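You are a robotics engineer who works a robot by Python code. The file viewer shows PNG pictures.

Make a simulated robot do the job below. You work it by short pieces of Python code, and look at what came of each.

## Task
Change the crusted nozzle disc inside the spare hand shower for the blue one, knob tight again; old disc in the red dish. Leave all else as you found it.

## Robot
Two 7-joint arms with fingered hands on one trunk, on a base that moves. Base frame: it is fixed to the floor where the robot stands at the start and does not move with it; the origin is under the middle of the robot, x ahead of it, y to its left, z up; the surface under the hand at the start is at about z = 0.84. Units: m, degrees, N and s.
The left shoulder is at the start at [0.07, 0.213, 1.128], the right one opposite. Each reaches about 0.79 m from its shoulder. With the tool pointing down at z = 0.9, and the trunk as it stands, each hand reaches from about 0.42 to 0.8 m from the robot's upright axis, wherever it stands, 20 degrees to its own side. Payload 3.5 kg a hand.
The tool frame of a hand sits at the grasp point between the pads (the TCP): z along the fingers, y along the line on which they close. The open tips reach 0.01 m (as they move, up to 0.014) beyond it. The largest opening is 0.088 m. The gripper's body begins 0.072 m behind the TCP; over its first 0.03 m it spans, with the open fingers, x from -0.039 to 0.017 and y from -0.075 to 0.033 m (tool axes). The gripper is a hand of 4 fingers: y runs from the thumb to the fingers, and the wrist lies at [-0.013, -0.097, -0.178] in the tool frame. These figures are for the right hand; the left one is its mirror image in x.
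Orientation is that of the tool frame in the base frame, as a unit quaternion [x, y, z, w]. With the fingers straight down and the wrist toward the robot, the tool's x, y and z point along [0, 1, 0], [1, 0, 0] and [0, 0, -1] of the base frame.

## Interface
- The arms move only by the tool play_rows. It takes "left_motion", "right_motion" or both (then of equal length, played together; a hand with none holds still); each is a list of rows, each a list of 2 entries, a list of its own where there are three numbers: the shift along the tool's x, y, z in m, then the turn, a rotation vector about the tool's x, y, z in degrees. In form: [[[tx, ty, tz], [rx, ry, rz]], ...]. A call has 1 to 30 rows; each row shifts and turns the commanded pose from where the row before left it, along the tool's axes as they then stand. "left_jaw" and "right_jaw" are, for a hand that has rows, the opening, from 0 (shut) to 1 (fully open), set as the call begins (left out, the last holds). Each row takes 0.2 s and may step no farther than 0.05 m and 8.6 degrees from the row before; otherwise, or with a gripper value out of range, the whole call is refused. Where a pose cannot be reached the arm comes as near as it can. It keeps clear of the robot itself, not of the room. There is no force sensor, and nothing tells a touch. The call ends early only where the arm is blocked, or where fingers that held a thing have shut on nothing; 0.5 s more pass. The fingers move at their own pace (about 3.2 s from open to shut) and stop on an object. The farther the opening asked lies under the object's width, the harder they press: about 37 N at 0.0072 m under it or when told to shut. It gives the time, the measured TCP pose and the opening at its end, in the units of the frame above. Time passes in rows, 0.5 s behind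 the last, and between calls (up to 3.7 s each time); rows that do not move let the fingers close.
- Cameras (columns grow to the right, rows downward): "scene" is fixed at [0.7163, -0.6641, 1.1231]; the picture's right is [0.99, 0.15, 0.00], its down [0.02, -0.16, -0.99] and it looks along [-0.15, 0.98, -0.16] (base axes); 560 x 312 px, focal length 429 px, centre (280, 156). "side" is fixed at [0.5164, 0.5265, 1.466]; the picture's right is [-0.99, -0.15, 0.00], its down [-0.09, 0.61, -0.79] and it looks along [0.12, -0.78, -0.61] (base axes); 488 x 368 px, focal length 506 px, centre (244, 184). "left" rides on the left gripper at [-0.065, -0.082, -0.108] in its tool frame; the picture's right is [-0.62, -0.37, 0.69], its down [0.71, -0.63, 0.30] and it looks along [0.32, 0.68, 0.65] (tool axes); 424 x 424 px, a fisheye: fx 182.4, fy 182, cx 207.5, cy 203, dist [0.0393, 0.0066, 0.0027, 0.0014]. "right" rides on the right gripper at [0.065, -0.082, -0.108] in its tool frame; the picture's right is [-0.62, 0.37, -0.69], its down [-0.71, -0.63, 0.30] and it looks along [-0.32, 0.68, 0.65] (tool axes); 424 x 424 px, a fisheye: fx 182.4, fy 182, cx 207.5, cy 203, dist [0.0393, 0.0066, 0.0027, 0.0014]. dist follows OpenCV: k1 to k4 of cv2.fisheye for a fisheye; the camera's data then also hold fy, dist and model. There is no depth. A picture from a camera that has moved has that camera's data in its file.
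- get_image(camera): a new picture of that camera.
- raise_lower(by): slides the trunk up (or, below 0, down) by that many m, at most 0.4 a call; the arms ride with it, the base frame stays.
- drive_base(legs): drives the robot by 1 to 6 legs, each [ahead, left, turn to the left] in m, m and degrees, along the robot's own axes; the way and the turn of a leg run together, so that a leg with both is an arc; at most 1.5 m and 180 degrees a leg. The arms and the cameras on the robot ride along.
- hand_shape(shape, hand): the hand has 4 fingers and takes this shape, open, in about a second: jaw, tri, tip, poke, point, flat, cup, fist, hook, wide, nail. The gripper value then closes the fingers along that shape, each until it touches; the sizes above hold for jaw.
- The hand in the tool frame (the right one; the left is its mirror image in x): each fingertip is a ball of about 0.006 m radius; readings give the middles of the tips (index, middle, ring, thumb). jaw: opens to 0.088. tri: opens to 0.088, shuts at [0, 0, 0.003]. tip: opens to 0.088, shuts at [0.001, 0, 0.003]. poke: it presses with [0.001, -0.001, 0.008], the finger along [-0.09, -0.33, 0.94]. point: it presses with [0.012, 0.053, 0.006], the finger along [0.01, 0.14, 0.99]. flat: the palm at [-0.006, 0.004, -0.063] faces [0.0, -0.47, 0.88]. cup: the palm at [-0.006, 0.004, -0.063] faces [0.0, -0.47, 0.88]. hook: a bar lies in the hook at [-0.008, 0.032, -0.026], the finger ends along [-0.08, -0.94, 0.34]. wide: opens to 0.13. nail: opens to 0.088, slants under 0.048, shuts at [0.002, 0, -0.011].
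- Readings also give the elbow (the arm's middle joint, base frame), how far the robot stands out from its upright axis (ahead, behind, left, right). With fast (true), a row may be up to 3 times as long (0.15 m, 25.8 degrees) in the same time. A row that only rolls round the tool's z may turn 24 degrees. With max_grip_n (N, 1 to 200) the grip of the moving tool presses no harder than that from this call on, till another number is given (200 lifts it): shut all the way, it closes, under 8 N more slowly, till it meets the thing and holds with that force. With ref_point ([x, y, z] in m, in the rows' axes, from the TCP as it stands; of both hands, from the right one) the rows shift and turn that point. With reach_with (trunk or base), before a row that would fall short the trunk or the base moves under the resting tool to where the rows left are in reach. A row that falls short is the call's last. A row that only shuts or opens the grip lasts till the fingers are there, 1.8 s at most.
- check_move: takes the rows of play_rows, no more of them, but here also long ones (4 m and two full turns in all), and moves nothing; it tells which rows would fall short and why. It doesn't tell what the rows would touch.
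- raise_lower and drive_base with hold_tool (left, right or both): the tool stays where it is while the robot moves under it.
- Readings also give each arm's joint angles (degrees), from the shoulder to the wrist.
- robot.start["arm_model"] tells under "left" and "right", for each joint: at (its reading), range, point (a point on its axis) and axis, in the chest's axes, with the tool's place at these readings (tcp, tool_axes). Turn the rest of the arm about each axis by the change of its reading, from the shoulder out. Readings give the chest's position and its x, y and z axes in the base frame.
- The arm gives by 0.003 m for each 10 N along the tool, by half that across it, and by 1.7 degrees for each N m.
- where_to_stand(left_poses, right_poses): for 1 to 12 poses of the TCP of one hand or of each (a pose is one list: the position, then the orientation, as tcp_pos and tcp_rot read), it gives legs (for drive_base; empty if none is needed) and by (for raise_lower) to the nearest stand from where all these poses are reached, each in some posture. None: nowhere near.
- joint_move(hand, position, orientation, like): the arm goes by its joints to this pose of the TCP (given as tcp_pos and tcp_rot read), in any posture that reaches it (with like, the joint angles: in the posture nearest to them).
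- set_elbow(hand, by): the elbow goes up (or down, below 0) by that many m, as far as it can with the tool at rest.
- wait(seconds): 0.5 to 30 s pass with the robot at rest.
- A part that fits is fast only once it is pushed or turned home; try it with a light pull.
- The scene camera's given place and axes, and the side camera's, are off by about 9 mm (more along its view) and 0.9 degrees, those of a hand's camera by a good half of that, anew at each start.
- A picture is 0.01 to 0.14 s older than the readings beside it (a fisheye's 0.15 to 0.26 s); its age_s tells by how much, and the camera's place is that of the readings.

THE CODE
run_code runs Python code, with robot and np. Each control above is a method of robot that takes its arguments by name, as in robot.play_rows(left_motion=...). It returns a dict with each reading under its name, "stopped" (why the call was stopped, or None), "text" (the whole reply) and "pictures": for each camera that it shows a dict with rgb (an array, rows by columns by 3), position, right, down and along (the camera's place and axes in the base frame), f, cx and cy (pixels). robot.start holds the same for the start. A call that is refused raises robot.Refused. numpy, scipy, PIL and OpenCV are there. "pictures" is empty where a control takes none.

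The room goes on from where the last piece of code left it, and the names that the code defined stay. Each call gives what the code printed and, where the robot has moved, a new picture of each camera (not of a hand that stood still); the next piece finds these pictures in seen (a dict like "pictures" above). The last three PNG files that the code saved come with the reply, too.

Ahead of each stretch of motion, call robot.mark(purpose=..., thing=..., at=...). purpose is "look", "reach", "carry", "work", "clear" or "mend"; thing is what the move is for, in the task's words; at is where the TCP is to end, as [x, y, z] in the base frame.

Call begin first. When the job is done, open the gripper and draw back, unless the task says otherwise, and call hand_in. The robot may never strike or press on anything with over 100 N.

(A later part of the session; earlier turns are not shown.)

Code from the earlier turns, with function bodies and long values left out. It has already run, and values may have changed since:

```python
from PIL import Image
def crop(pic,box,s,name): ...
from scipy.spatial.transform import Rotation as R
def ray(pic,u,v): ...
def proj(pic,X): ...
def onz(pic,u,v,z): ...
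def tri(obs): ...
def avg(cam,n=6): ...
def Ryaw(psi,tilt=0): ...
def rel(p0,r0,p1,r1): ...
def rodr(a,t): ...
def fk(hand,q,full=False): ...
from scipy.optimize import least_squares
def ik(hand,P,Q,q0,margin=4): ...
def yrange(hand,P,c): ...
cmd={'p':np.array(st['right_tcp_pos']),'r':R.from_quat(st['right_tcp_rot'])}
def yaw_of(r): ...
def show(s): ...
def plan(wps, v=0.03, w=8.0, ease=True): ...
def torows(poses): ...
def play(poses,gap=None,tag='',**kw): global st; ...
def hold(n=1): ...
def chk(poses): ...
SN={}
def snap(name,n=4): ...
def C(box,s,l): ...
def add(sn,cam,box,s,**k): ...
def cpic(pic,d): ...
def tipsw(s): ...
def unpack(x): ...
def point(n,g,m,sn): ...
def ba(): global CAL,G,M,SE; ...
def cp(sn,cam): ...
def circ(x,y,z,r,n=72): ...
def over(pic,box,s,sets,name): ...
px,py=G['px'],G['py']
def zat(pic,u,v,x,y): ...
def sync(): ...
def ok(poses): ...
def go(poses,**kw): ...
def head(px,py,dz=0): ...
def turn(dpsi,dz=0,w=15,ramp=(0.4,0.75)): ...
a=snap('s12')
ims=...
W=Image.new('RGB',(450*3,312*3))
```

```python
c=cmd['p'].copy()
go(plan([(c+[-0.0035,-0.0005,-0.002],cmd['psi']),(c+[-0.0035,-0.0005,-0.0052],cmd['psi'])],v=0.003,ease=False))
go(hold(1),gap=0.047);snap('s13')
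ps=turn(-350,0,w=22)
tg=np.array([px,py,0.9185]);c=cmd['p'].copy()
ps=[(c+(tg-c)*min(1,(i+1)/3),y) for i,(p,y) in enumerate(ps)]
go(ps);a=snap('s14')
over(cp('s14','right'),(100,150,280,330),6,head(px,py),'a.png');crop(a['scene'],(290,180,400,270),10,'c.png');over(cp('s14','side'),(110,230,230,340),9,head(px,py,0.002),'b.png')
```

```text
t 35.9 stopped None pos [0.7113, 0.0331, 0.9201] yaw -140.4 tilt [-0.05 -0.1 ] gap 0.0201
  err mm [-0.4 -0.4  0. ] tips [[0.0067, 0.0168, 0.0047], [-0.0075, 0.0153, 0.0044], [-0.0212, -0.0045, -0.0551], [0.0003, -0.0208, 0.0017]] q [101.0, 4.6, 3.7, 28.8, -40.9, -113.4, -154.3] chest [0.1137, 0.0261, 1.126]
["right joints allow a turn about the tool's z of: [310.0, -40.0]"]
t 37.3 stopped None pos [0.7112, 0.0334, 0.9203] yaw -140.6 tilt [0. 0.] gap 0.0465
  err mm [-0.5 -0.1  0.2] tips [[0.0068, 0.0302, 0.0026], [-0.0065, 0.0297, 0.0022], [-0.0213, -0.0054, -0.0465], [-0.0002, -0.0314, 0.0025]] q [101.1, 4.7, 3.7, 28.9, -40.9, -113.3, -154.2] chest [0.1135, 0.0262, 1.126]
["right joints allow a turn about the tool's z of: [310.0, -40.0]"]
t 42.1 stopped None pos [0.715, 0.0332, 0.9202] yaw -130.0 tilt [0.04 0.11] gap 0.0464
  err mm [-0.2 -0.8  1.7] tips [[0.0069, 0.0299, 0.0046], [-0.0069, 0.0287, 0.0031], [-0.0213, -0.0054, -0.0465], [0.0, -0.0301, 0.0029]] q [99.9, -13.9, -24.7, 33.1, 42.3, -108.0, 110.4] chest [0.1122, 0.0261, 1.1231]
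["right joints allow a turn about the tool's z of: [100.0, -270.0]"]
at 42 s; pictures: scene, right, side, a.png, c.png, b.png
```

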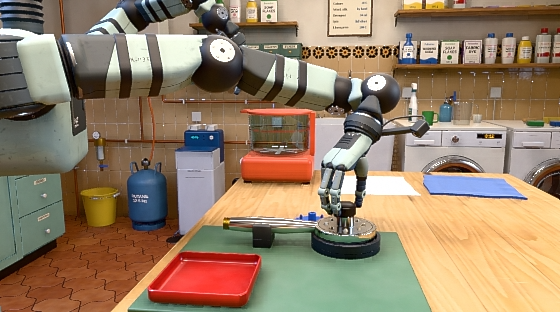

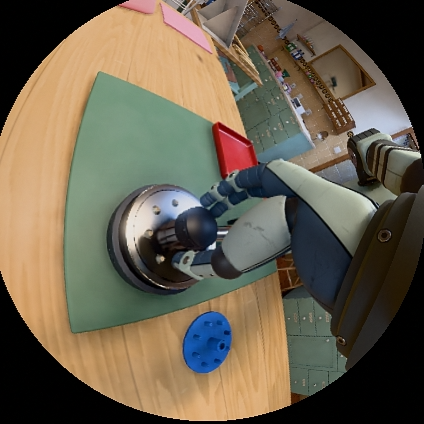

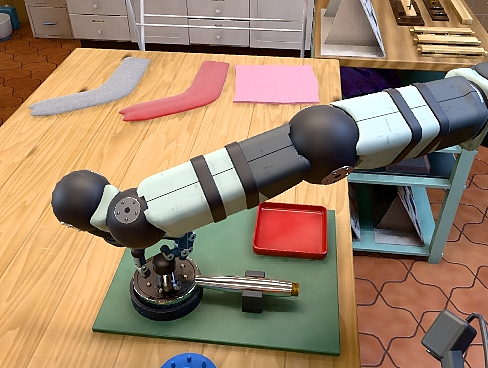

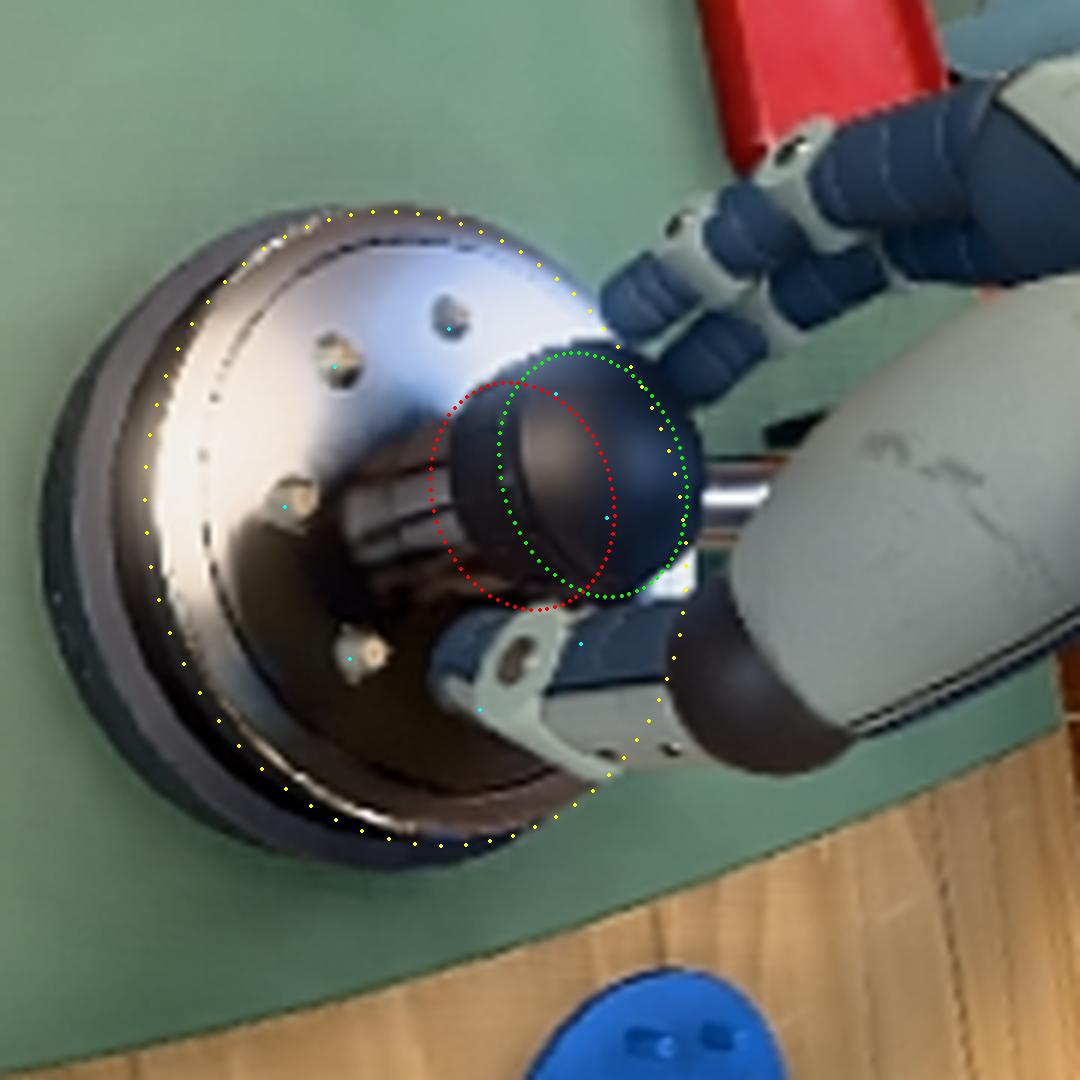

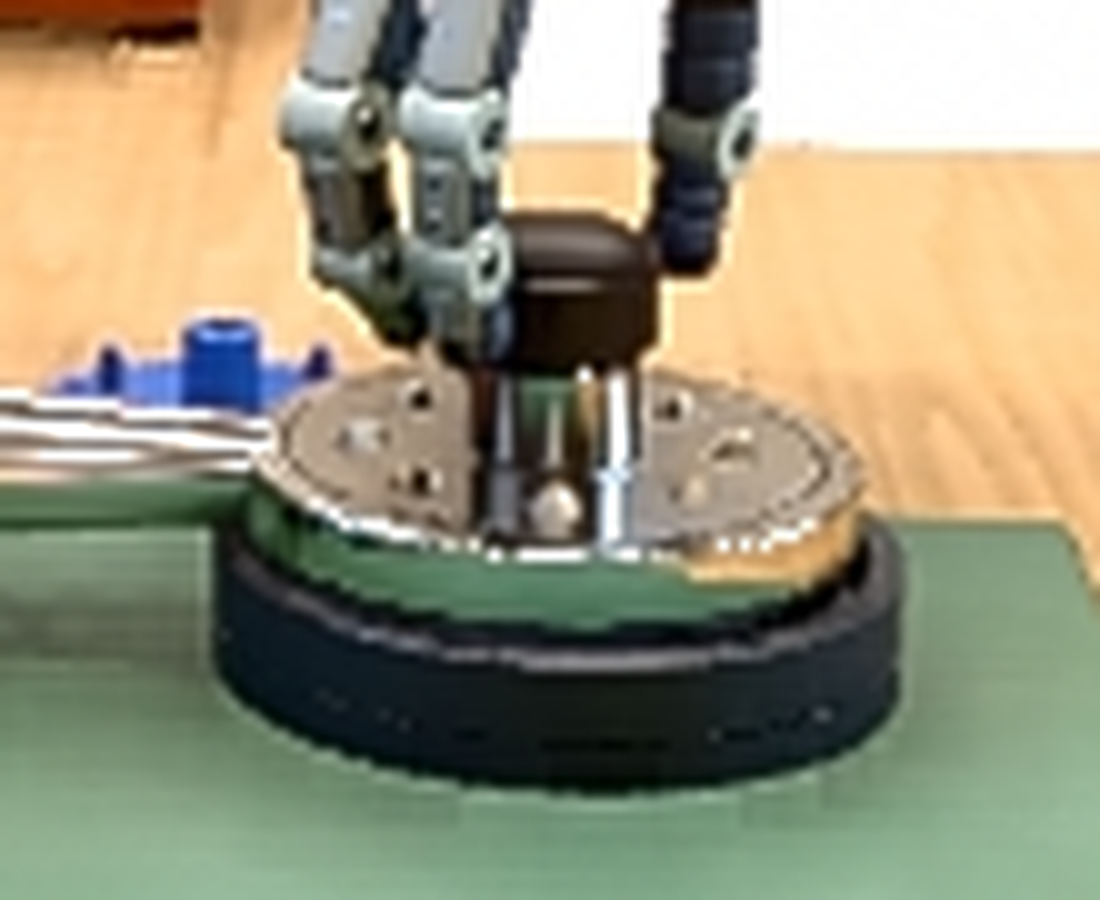

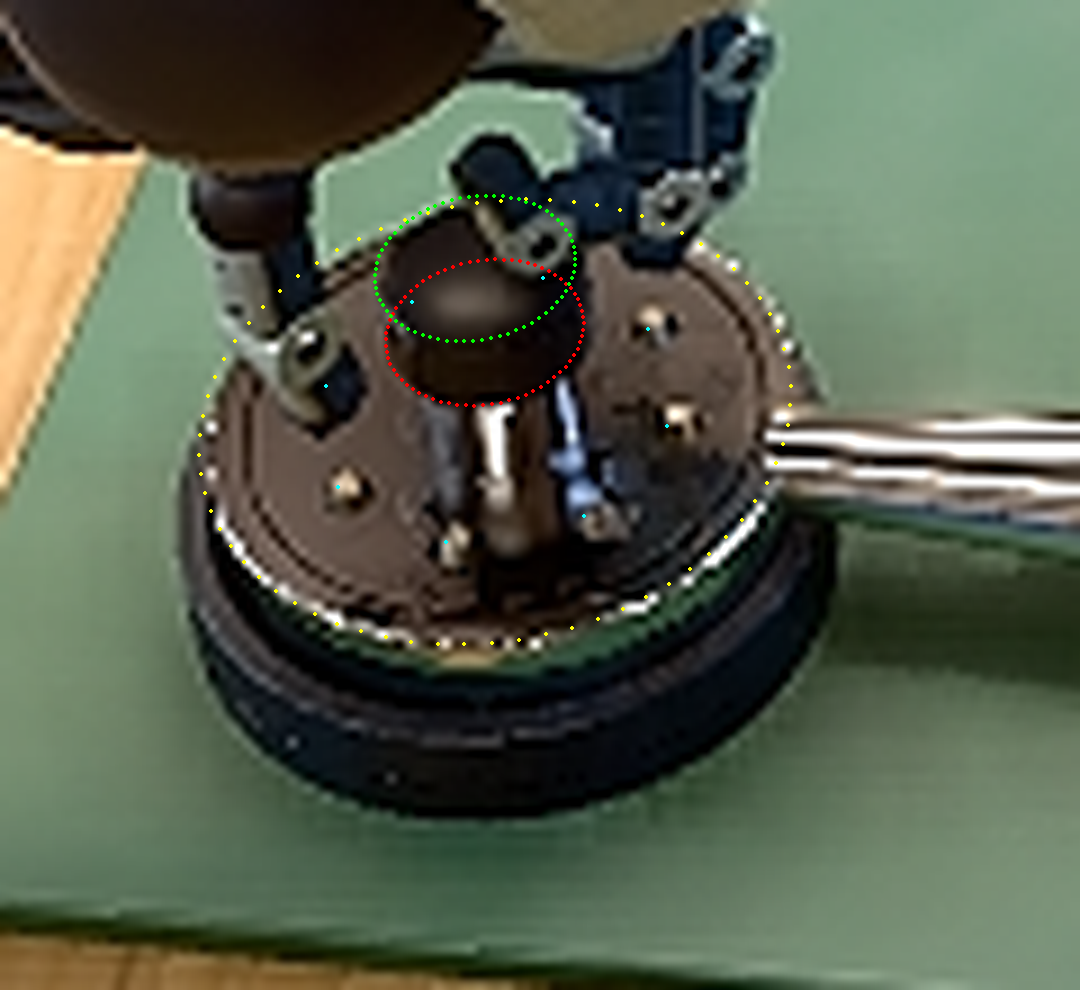

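```python
go(hold(1),gap=0.0,max_grip_n=18);snap('s15')
ps=turn(340,0.0015,w=20)
ps+=[(ps[-1][0]+[0,0,0.0015],ps[-1][1]),(ps[-1][0]+[0,0,0.003],ps[-1][1])]
go(ps);a=snap('s16')
crop(SN['s15']['right'],(100,150,280,330),6,'a.png');crop(a['right'],(100,150,280,330),6,'b.png');crop(a['scene'],(290,180,400,270),10,'c.png')
```

```text
t 43.8 stopped None pos [0.7149, 0.0332, 0.9197] yaw -130.0 tilt [0.04 0.11] gap 0.0263
  err mm [-0.3 -0.8  1.2] tips [[0.0078, 0.0183, 0.003], [-0.0086, 0.0185, 0.003], [-0.0209, -0.0061, -0.0511], [-0.0002, -0.0202, 0.0018]] q [99.9, -13.9, -24.6, 33.1, 42.3, -108.0, 110.4] chest [0.1123, 0.026, 1.1231]
["right joints allow a turn about the tool's z of: [100.0, -270.0]"]
t 48.3 stopped None pos [0.7181, 0.0341, 0.9234] yaw -150.3 tilt [-0.14  0.21] gap 0.023
  err mm [2.9 0.1 0.4] tips [[0.0078, 0.0183, 0.003], [-0.0085, 0.0178, 0.003], [-0.0218, -0.0029, -0.0555], [-0.0002, -0.0202, 0.0018]] q [99.2, 5.9, 7.4, 23.8, -29.4, -115.7, -156.2] chest [0.1135, 0.025, 1.1229]
["right joints allow a turn about the tool's z of: [290.0, -50.0]"]
at 48 s; pictures: scene, right, side, a.png, b.png, c.png
```

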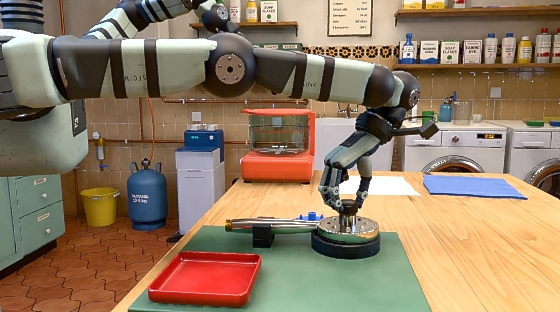

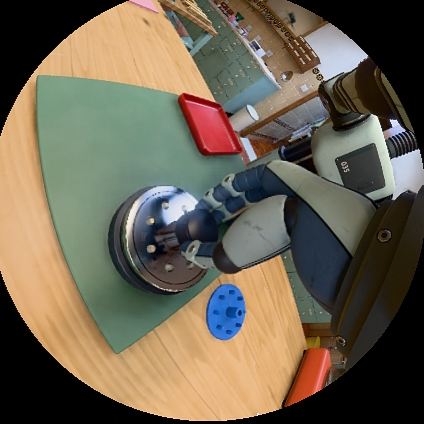

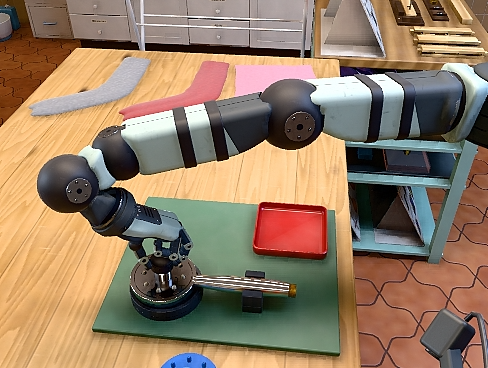

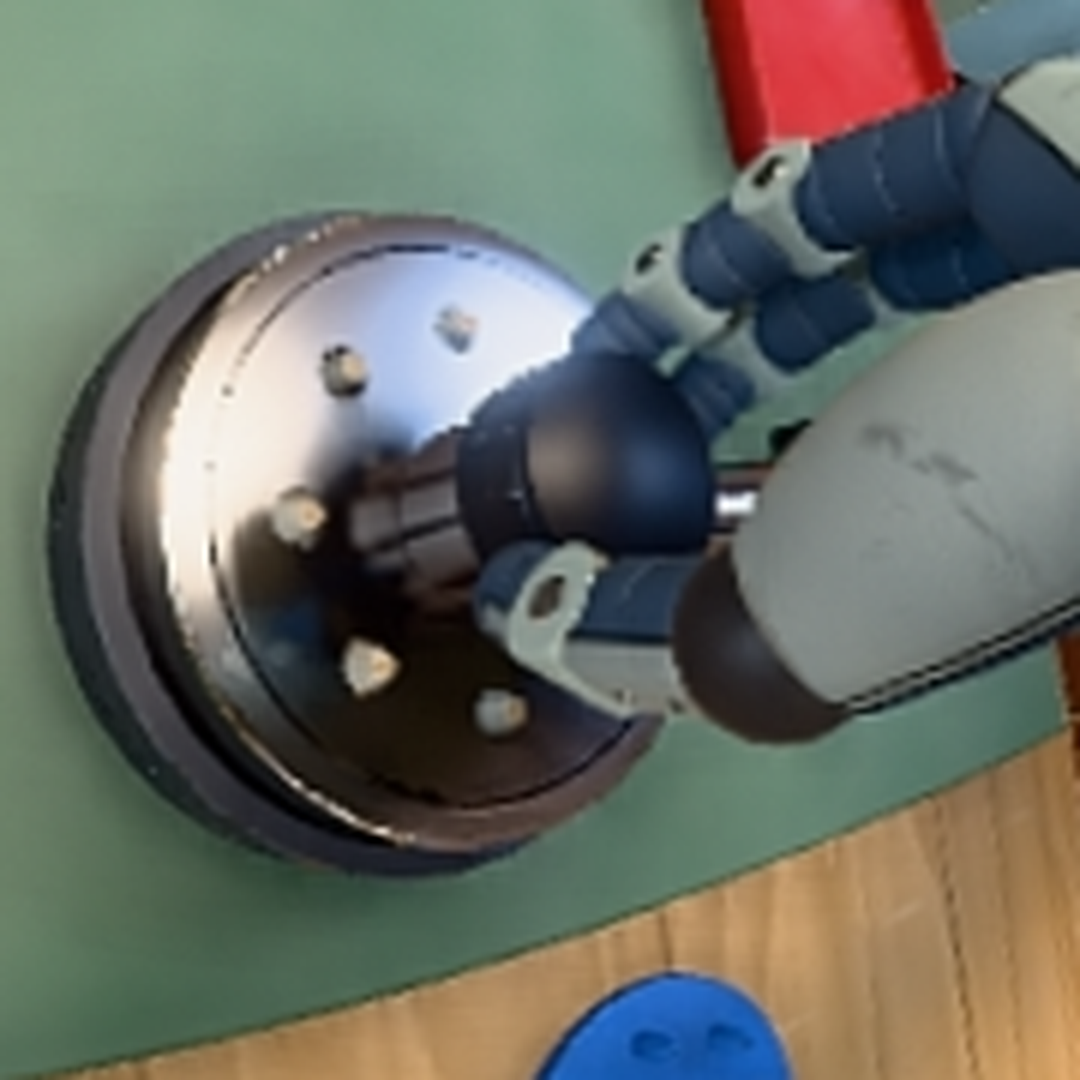

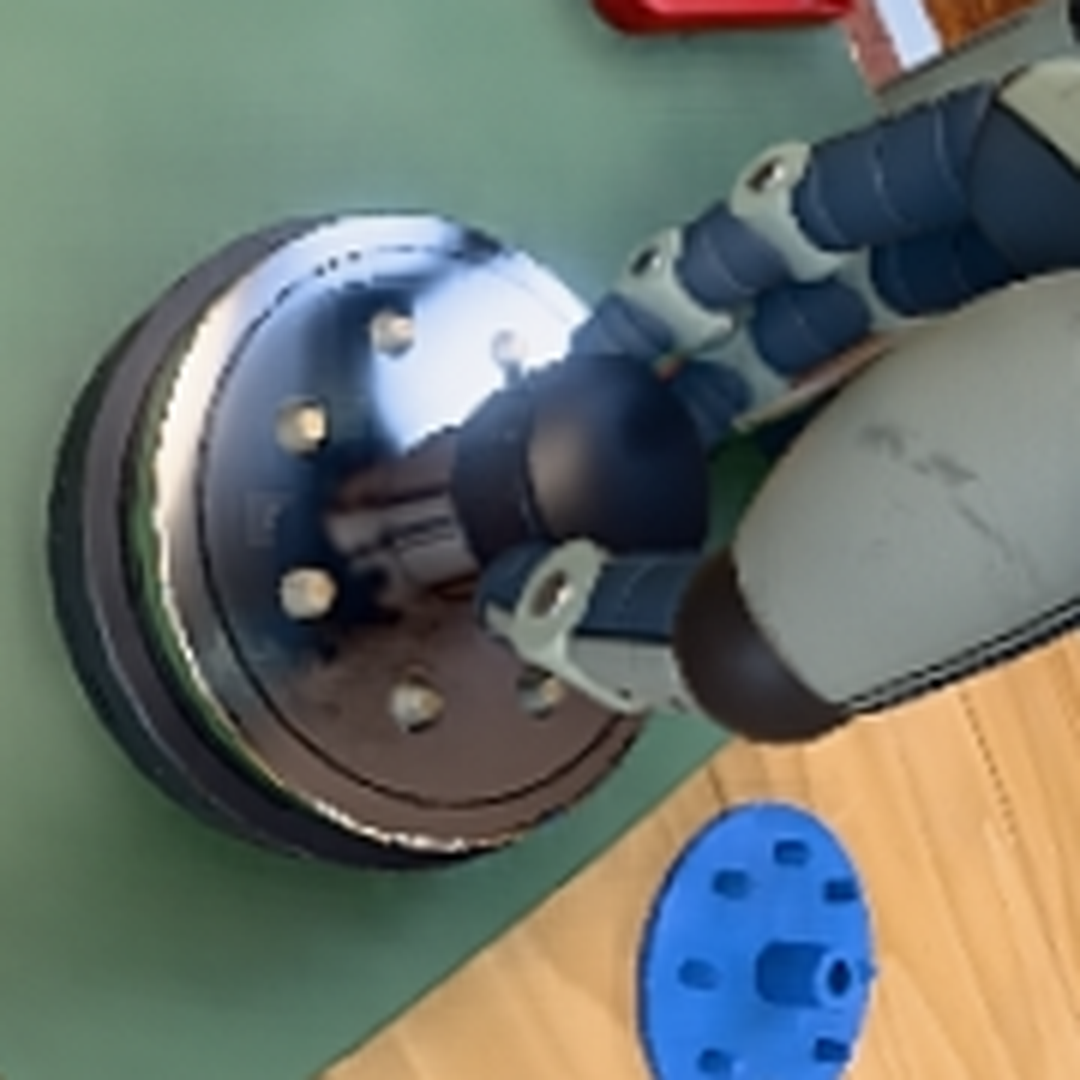

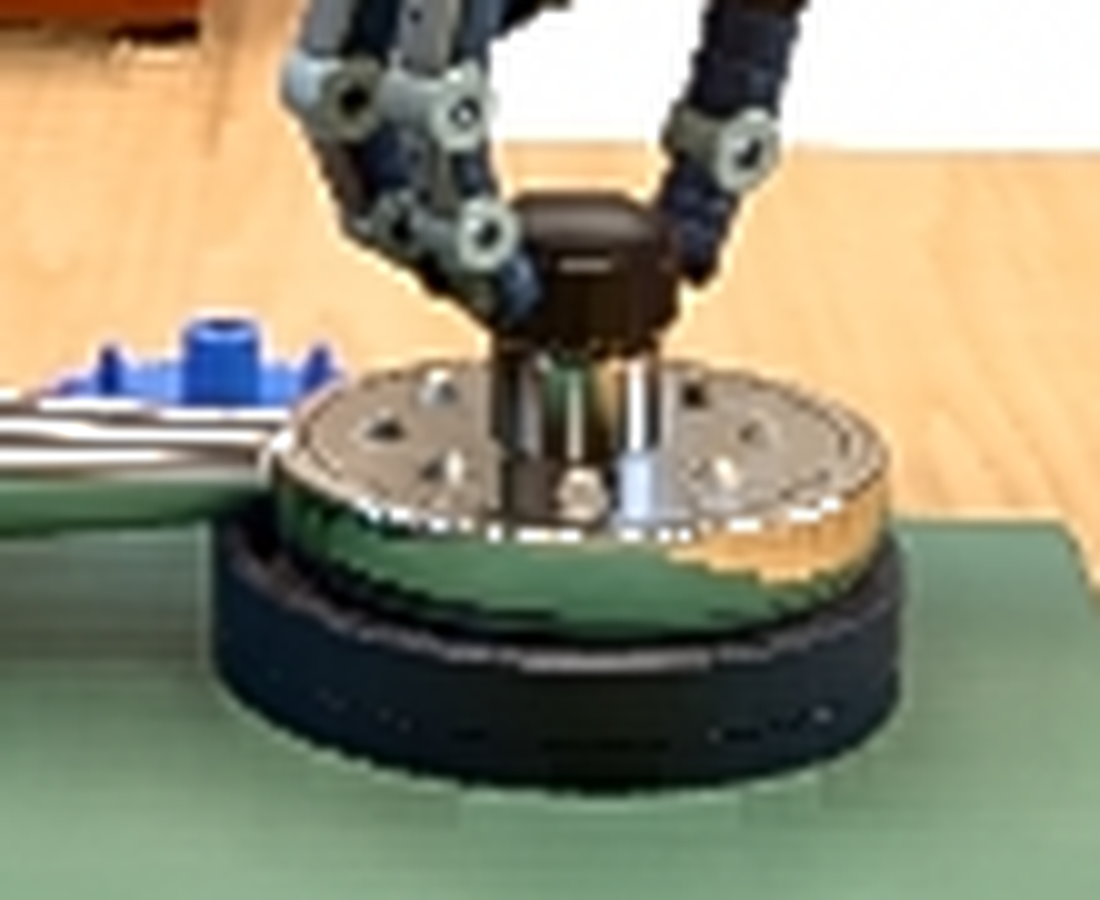

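```python
from scipy.ndimage import map_coordinates,gaussian_filter
def samp(img,uv): return map_coordinates(img,[uv[...,1]-0.5,uv[...,0]-0.5],order=3,mode='nearest')
def edges(pic,X,kind,rng=2.5,thr=4):
    uv=proj(pic,X);t=np.roll(uv,-1,0)-np.roll(uv,1,0);t/=np.linalg.norm(t,axis=1)[:,None];n=np.c_[t[:,1],-t[:,0]]
    if ((uv-uv.mean(0))*n).sum()<0:n=-n
    s=np.arange(-rng,rng+1e-6,0.1);im=pic['rgb'].astype(float)
    def prof(ch,off): return np.mean([samp(ch,uv[:,None]+n[:,None]*(s[None,:,None]+off)+t[:,None]*k) for k in(-0.7,0,0.7)],0)
    if kind=='ridge':
        g=im.mean(2);sc=np.minimum(prof(g,-1.2),prof(g,1.2))-prof(g,0)
    elif kind=='out+':
        g=im.mean(2);sc=prof(g,0.6)-prof(g,-0.6)
    elif kind=='out-':
        g=im.mean(2);sc=prof(g,-0.6)-prof(g,0.6)
    elif kind=='blue':
        g=im[...,2]-im[...,0];sc=prof(g,-0.6)-prof(g,0.6)
    else:
        sc=np.sqrt(sum((prof(im[...,c],0.6)-prof(im[...,c],-0.6))**2 for c in range(3)))
    j=sc.argmax(1);m=(sc.max(1)>thr)&(j>0)&(j<len(s)-1)
    return uv+n*s[j][:,None],n,m
def pose_pts(x,L): return R.from_rotvec([x[3],x[4],0]).apply(L)+x[:3]
def tool_pic(sn):
    q=dict(SN[sn]['right']);q.update(position=np.array([0.0655,-0.0828,-0.108]),right=np.array([-0.6204,0.3686,-0.6923]),down=np.array([-0.7139,-0.6309,0.3038]),along=np.array([-0.3248,0.6827,0.6547]))
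    return cpic(q,CAL['right'])
for sn in ['s4','s5','s6','s7','s8','s9','s10','s11','s12','s13','s14','s15','s16']:
    pic=tool_pic(sn);x=np.array([0,-0.001,0.030,0,0,-0.033])
    Lg=circ(0,0,0,0.0442,120);ang=np.arange(120)*3
    for it in range(5):
        rg=4 if it<2 else 1.5
        e1,n1,m1=edges(pic,pose_pts(x,Lg),'ridge',rg);u=e1;m1&=(u[:,0]<185)|((u[:,1]>272)&(u[:,0]<203))|((u[:,1]<200)&(u[:,0]<193))
        e2,n2,m2=edges(pic,pose_pts(x,circ(0,0,x[5]+0.0155,0.0165,120)),'any',rg);m2&=(e2[:,0]<181)&(e2[:,1]>222)&(e2[:,1]<243)
        f=lambda x:np.r_[((proj(pic,pose_pts(x,Lg))-e1)*n1).sum(1)[m1],((proj(pic,pose_pts(x,circ(0,0,x[5]+0.0155,0.0165,120)))-e2)*n2).sum(1)[m2]]
        s=least_squares(f,x,loss='cauchy',f_scale=0.3,x_scale=[.001,.001,.001,.02,.02,.001]);x=s.x
    print(sn,(x[:3]*1000).round(1),np.degrees(x[3:5]).round(1),'knob h',(-x[5]*1000).round(1),m1.sum(),m2.sum(),np.median(np.abs(s.fun)).round(2))
crop(SN['s16']['side'],(110,230,230,340),9,'a.png')
ims=[Image.fromarray((255*(SN[s]['scene']['rgb']/255.)**0.5).astype(np.uint8)).crop((330,195,365,230)).resize((35*12,35*12),Image.BICUBIC) for s in ['s1','s9','s13','s14','s15','s16']]
W=Image.new('RGB',(420*3,420*2))
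for i,im in enumerate(ims):W.paste(im,(420*(i%3),420*(i//3)))
W.save('c.png')
```

```text
s4 [-0.3  0.3 30.8] [ 0.3 -0. ] knob h 31.4 75 20 0.1
s5 [ 0.1  0.9 28.9] [ 0.6 -0.1] knob h 31.3 78 19 0.1
s6 [ 1.4  1.  29.1] [0.2 0.4] knob h 32.0 80 19 0.11
s7 [-1.3  0.5 29.4] [1.5 0.5] knob h 32.6 71 19 0.1
s8 [ 0.6 -0.  30. ] [2.2 2.4] knob h 32.6 68 21 0.1
s9 [ 1.  -0.7 31.8] [0.1 0. ] knob h 32.7 64 21 0.11
s10 [ 1.  -1.2 31. ] [ 0.  -0.1] knob h 32.7 68 19 0.1
s11 [ 1.8 -1.6 32.2] [1.  0.3] knob h 33.8 80 20 0.1
s12 [ 3.4 -1.8 32.1] [0.9 2.9] knob h 33.7 81 21 0.1
s13 [ 2.3 -1.8 32.4] [0.7 0.1] knob h 33.5 75 21 0.1
s14 [ 0.5  2.1 32.3] [ 0.1 -0.5] knob h 34.1 65 21 0.13
s15 [-1.   0.7 31.1] [-0.1 -0. ] knob h 33.8 64 20 0.09
s16 [-0.3 -0.1 32.6] [0.3 1.6] knob h 35.0 76 20 0.09
at 48 s; pictures: a.png, c.png
```

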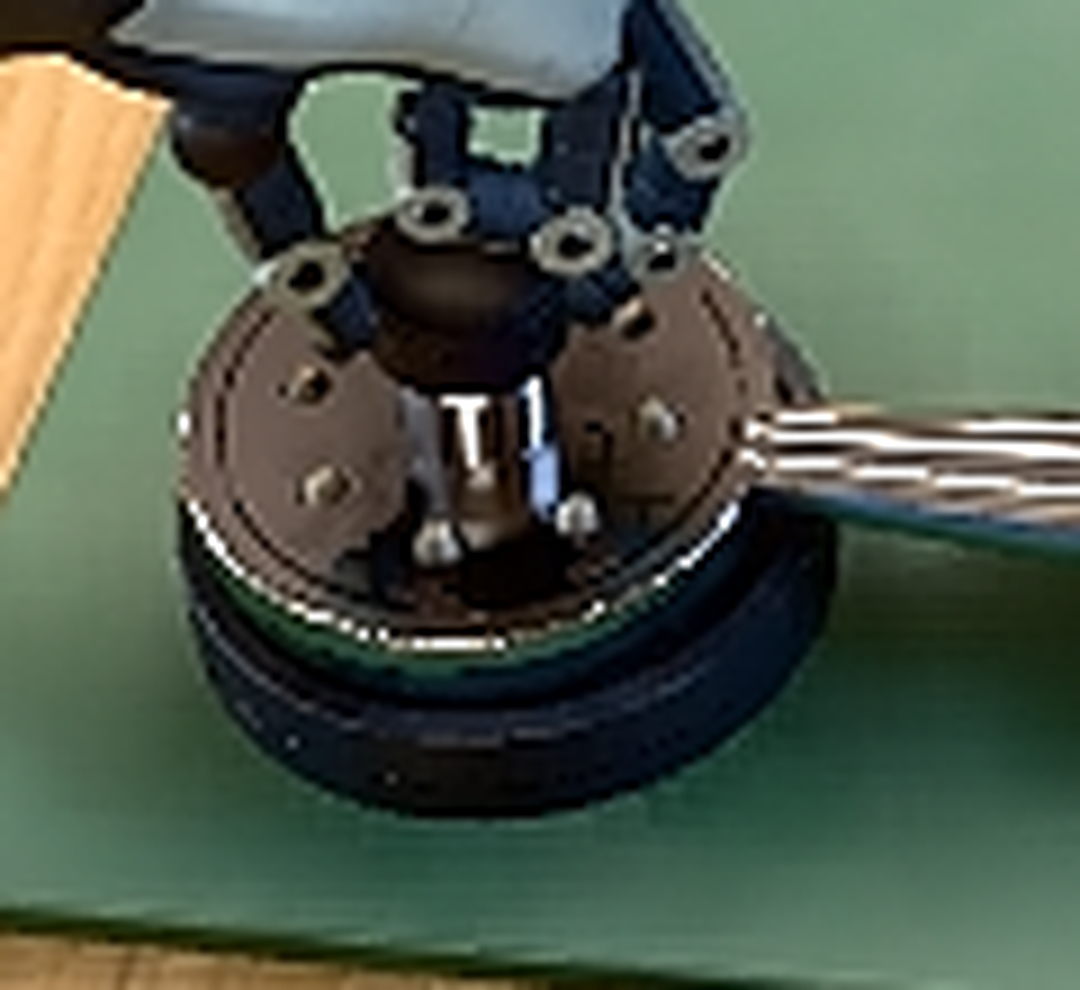

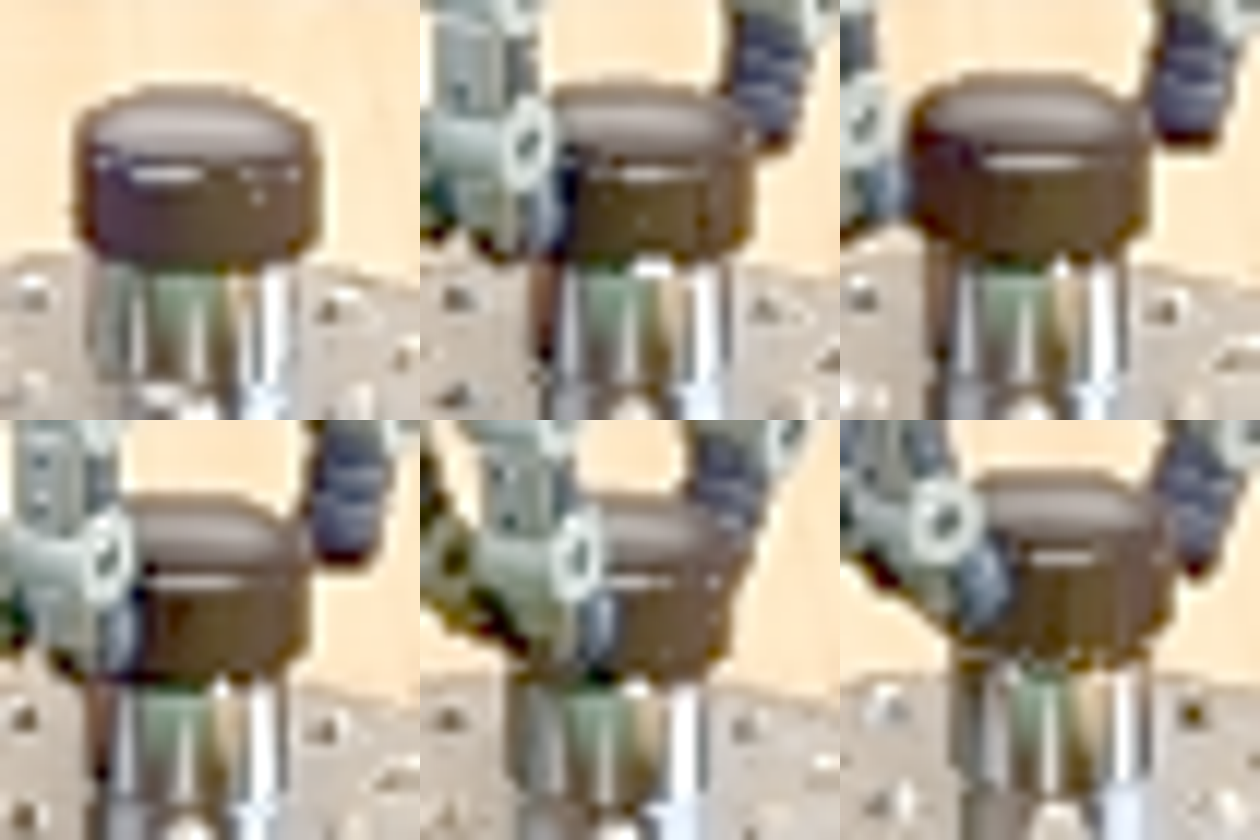

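```python
def knobfit(sn,h0=0.034,z0=0.031,verbose=True):
    pic=tool_pic(sn);x=np.array([0,-0.001,z0,0,0,-h0]);Lg=circ(0,0,0,0.0442,120)
    for it in range(5):
        rg=4 if it<2 else 1.5
        e1,n1,m1=edges(pic,pose_pts(x,Lg),'ridge',rg);u=e1;m1&=(u[:,0]<185)|((u[:,1]>272)&(u[:,0]<203))|((u[:,1]<200)&(u[:,0]<193))
        e2,n2,m2=edges(pic,pose_pts(x,circ(0,0,x[5]+0.0155,0.0165,120)),'any',rg);m2&=(e2[:,0]<181)&(e2[:,1]>222)&(e2[:,1]<243)
        f=lambda x:np.r_[((proj(pic,pose_pts(x,Lg))-e1)*n1).sum(1)[m1],((proj(pic,pose_pts(x,circ(0,0,x[5]+0.0155,0.0165,120)))-e2)*n2).sum(1)[m2]]
        s=least_squares(f,x,loss='cauchy',f_scale=0.3,x_scale=[.001,.001,.001,.02,.02,.001]);x=s.x
    if verbose:print(sn,'plate in tool',(x[:3]*1000).round(1),np.degrees(x[3:5]).round(1),'knob h',(-x[5]*1000).round(1),m1.sum(),m2.sum(),np.median(np.abs(s.fun)).round(2))
    return x
def rewind(d,tg):
    ps=turn(d,0,w=22);tg=np.array(tg);c=cmd['p'].copy()
    go([(c+(tg-c)*min(1,(i+1)/3),y) for i,(p,y) in enumerate(ps)])
c=cmd['p'].copy()
go(plan([(c+[-0.002,0,-0.003],cmd['psi'])],v=0.002,ease=False))
go(hold(1),gap=0.046)
rewind(-340,[px,py,0.9195]);snap('s17');knobfit('s17',0.035,0.032)
go(hold(1),gap=0.0,max_grip_n=18)
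go(turn(330,0.003,w=20));a=snap('s18');x=knobfit('s18',0.036,0.034)
over(tool_pic('s18'),(100,150,280,330),6,[pose_pts(x,circ(0,0,0,0.0442)),pose_pts(x,circ(0,0,x[5]+0.0155,0.0165)),pose_pts(x,circ(0,0,x[5],0.0165))],'b.png');crop(a['scene'],(290,180,400,270),10,'c.png')
```

```text
t 49.1 stopped None pos [0.7142, 0.0334, 0.9208] yaw -150.4 tilt [-0.3   0.17] gap 0.0231
  err mm [ 1.  -0.6  0.8] tips [[0.007, 0.0177, 0.0034], [-0.0064, 0.0176, 0.0033], [-0.0218, -0.0029, -0.0555], [-0.0002, -0.0202, 0.0018]] q [100.1, 6.1, 7.3, 26.1, -31.0, -114.4, -154.5] chest [0.1132, 0.0251, 1.123]
["right joints allow a turn about the tool's z of: [300.0, -50.0]"]
t 51.3 stopped None pos [0.7114, 0.0342, 0.9219] yaw -150.3 tilt [-0.14  0.21] gap 0.0454
  err mm [-1.8  0.2  1.9] tips [[0.0074, 0.0286, 0.0046], [-0.0067, 0.03, 0.0038], [-0.0214, -0.0061, -0.0472], [-0.0001, -0.0304, 0.0015]] q [100.9, 6.3, 7.2, 27.8, -32.1, -113.7, -153.4] chest [0.1125, 0.0259, 1.1223]
["right joints allow a turn about the tool's z of: [300.0, -50.0]"]
t 55.6 stopped None pos [0.7136, 0.0349, 0.9221] yaw -130.1 tilt [ 0.07 -0.15] gap 0.0457
  err mm [-1.6  0.9  2.6] tips [[0.0074, 0.0286, 0.0046], [-0.0067, 0.03, 0.0038], [-0.0214, -0.0061, -0.0472], [-0.0001, -0.0304, 0.0015]] q [99.5, -14.2, -25.9, 32.5, 43.3, -109.2, 109.2] chest [0.1115, 0.0258, 1.1225]
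["right joints allow a turn about the tool's z of: [100.0, -270.0]"]
s17 plate in tool [-0.5 -0.2 33. ] [ 0.5 -0.1] knob h 35.0 63 21 0.1
t 57.3 stopped None pos [0.7139, 0.0349, 0.9207] yaw -130.1 tilt [ 0.07 -0.15] gap 0.0223
  err mm [-1.3  0.9  1.2] tips [[0.0068, 0.0164, 0.0037], [-0.008, 0.017, 0.0031], [-0.0217, -0.0058, -0.0506], [0.0, -0.0211, 0.002]] q [99.7, -14.2, -25.8, 32.8, 43.6, -109.0, 108.8] chest [0.1118, 0.0254, 1.1225]
["right joints allow a turn about the tool's z of: [100.0, -270.0]"]
t 61.7 stopped None pos [0.7152, 0.0349, 0.9228] yaw -160.2 tilt [-0.35  0.1 ] gap 0.0209
  err mm [0.  0.9 0.3] tips [[0.0075, 0.0168, 0.0032], [-0.008, 0.017, 0.0031], [-0.0206, -0.0043, -0.0554], [0.0, -0.0211, 0.002]] q [98.3, 8.1, 12.3, 23.3, -27.1, -115.6, -148.7] chest [0.1129, 0.0252, 1.1255]
["right joints allow a turn about the tool's z of: [360.0, -60.0]"]
s18 plate in tool [-0.6 -1.7 34.3] [0.8 1.5] knob h 35.8 81 20 0.1
at 62 s; pictures: scene, right, side, b.png, c.png
```

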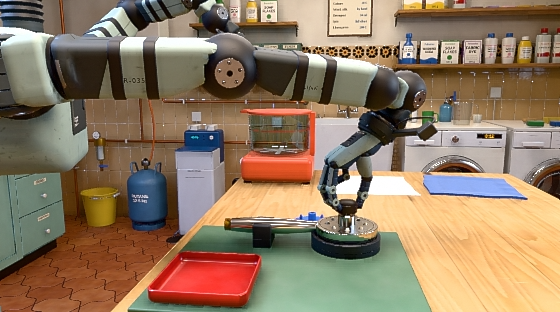

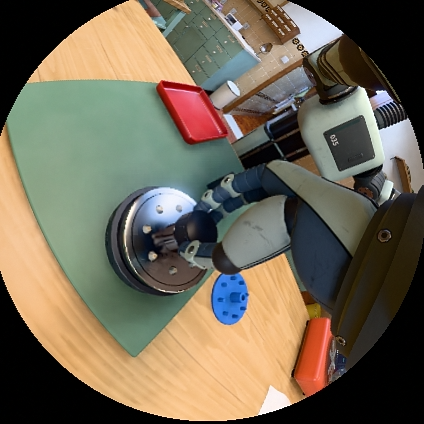

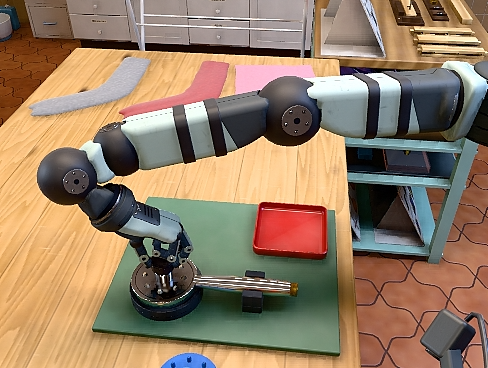

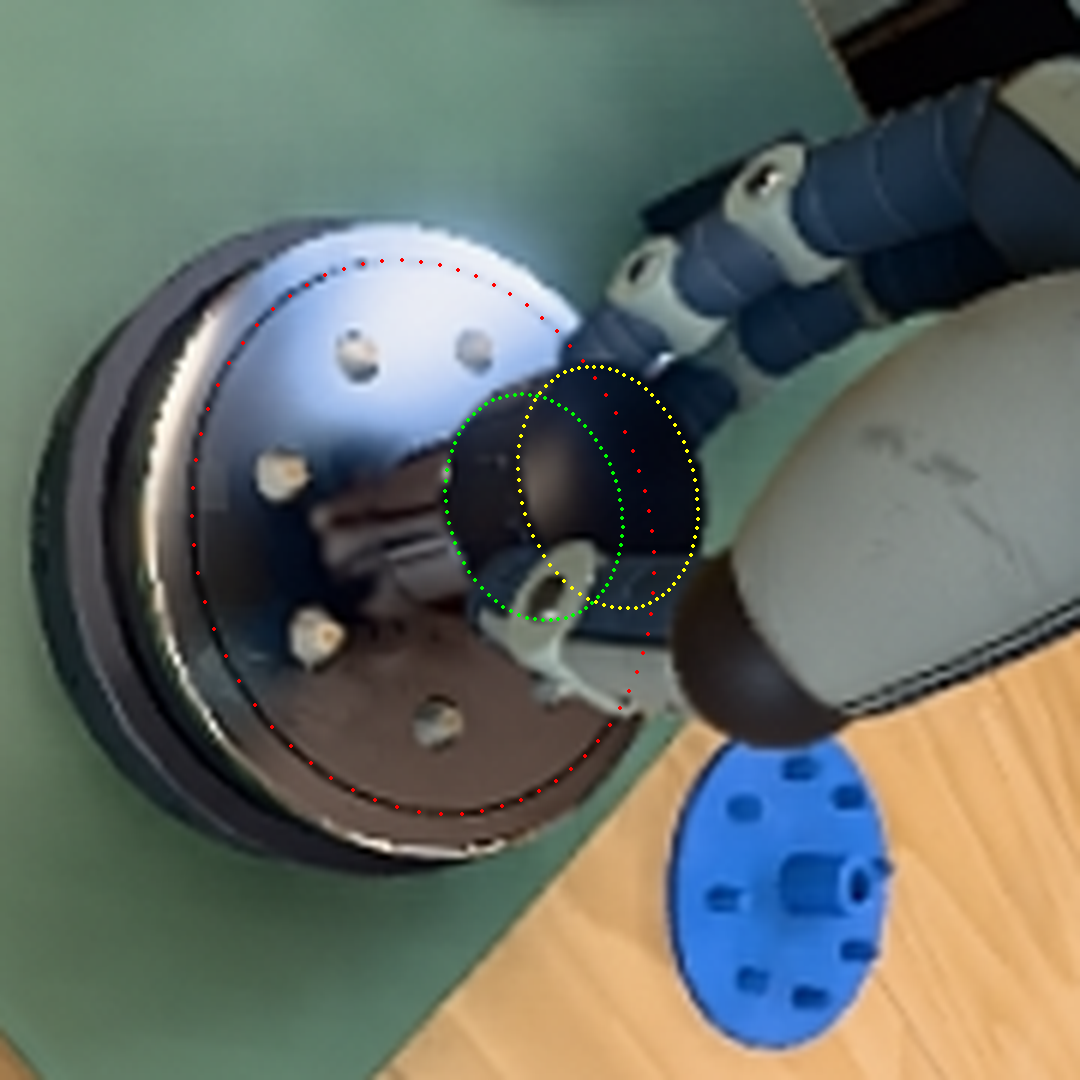

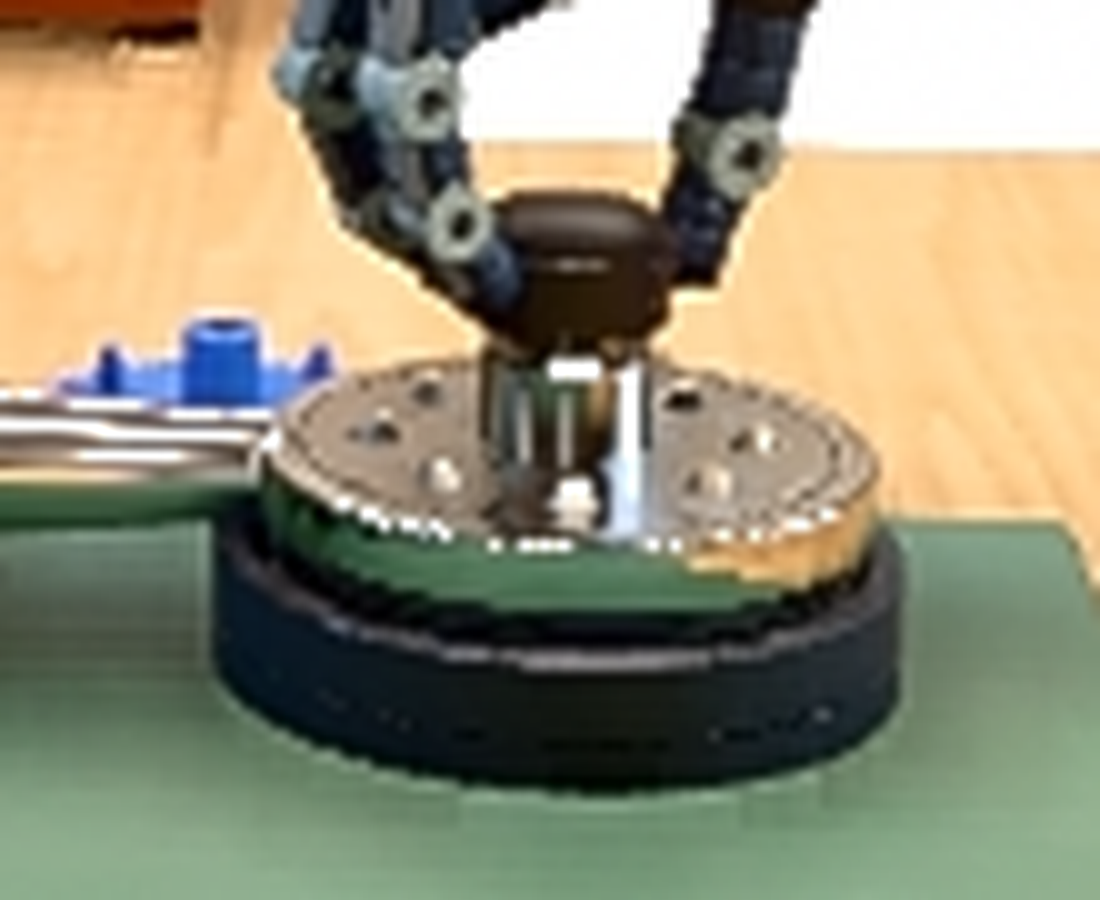

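```python
go(hold(1),gap=0.046)
rewind(-330,[px,py,0.9205]);snap('s19');knobfit('s19',0.036,0.033)
go(hold(1),gap=0.0,max_grip_n=18)
go(turn(330,0.0035,w=20));a=snap('s20');x=knobfit('s20',0.0375,0.035)
over(tool_pic('s20'),(100,150,280,330),6,[pose_pts(x,circ(0,0,0,0.0442)),pose_pts(x,circ(0,0,x[5]+0.0155,0.0165)),pose_pts(x,circ(0,0,x[5],0.0165))],'b.png');crop(a['scene'],(290,180,400,270),10,'c.png')
```

```text
t 63.2 stopped None pos [0.7148, 0.0347, 0.9234] yaw -160.3 tilt [-0.28  0.2 ] gap 0.0462
  err mm [-0.4  0.7  0.9] tips [[0.0079, 0.0288, 0.0042], [-0.0073, 0.0286, 0.0033], [-0.0213, -0.006, -0.0467], [0.0005, -0.0294, 0.0018]] q [98.5, 8.1, 12.3, 23.4, -27.2, -115.6, -148.5] chest [0.1127, 0.0252, 1.1255]
["right joints allow a turn about the tool's z of: [360.0, -60.0]"]
t 67.8 stopped None pos [0.7151, 0.034, 0.9223] yaw -129.9 tilt [0. 0.] gap 0.0468
  err mm [-0.1  0.   1.8] tips [[0.0079, 0.0288, 0.0042], [-0.0083, 0.0292, 0.0033], [-0.0213, -0.006, -0.0467], [0.0005, -0.0294, 0.0018]] q [100.4, -14.0, -25.0, 33.5, 41.8, -108.3, 110.3] chest [0.1121, 0.0258, 1.122]
["right joints allow a turn about the tool's z of: [100.0, -270.0]"]
s19 plate in tool [ 0.1 -2.4 34.4] [-0.1 -0.2] knob h 36.1 68 21 0.12
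t 69.5 stopped None pos [0.7153, 0.0343, 0.9224] yaw -129.9 tilt [0. 0.] gap 0.0237
  err mm [0.1 0.3 1.9] tips [[0.0077, 0.0168, 0.0035], [-0.0075, 0.0169, 0.0031], [-0.0207, -0.0055, -0.0501], [0.0008, -0.0215, 0.0023]] q [100.4, -14.0, -25.0, 33.4, 41.9, -108.3, 110.3] chest [0.1122, 0.0259, 1.122]
["right joints allow a turn about the tool's z of: [100.0, -270.0]"]
t 73.8 stopped None pos [0.7157, 0.0335, 0.9249] yaw -159.8 tilt [-0.22  0.29] gap 0.0215
  err mm [ 0.5 -0.5  0.9] tips [[0.0085, 0.017, 0.0038], [-0.0071, 0.0168, 0.0036], [-0.0212, -0.0034, -0.057], [0.0009, -0.0214, 0.003]] q [99.7, 8.0, 11.2, 24.9, -26.1, -114.8, -150.3] chest [0.1128, 0.0259, 1.1226]
["right joints allow a turn about the tool's z of: [360.0, -60.0]"]
s20 plate in tool [ 0.9 -1.5 35.9] [-0.4  1.4] knob h 36.8 78 20 0.1
at 74 s; pictures: scene, side, b.png, c.png
```

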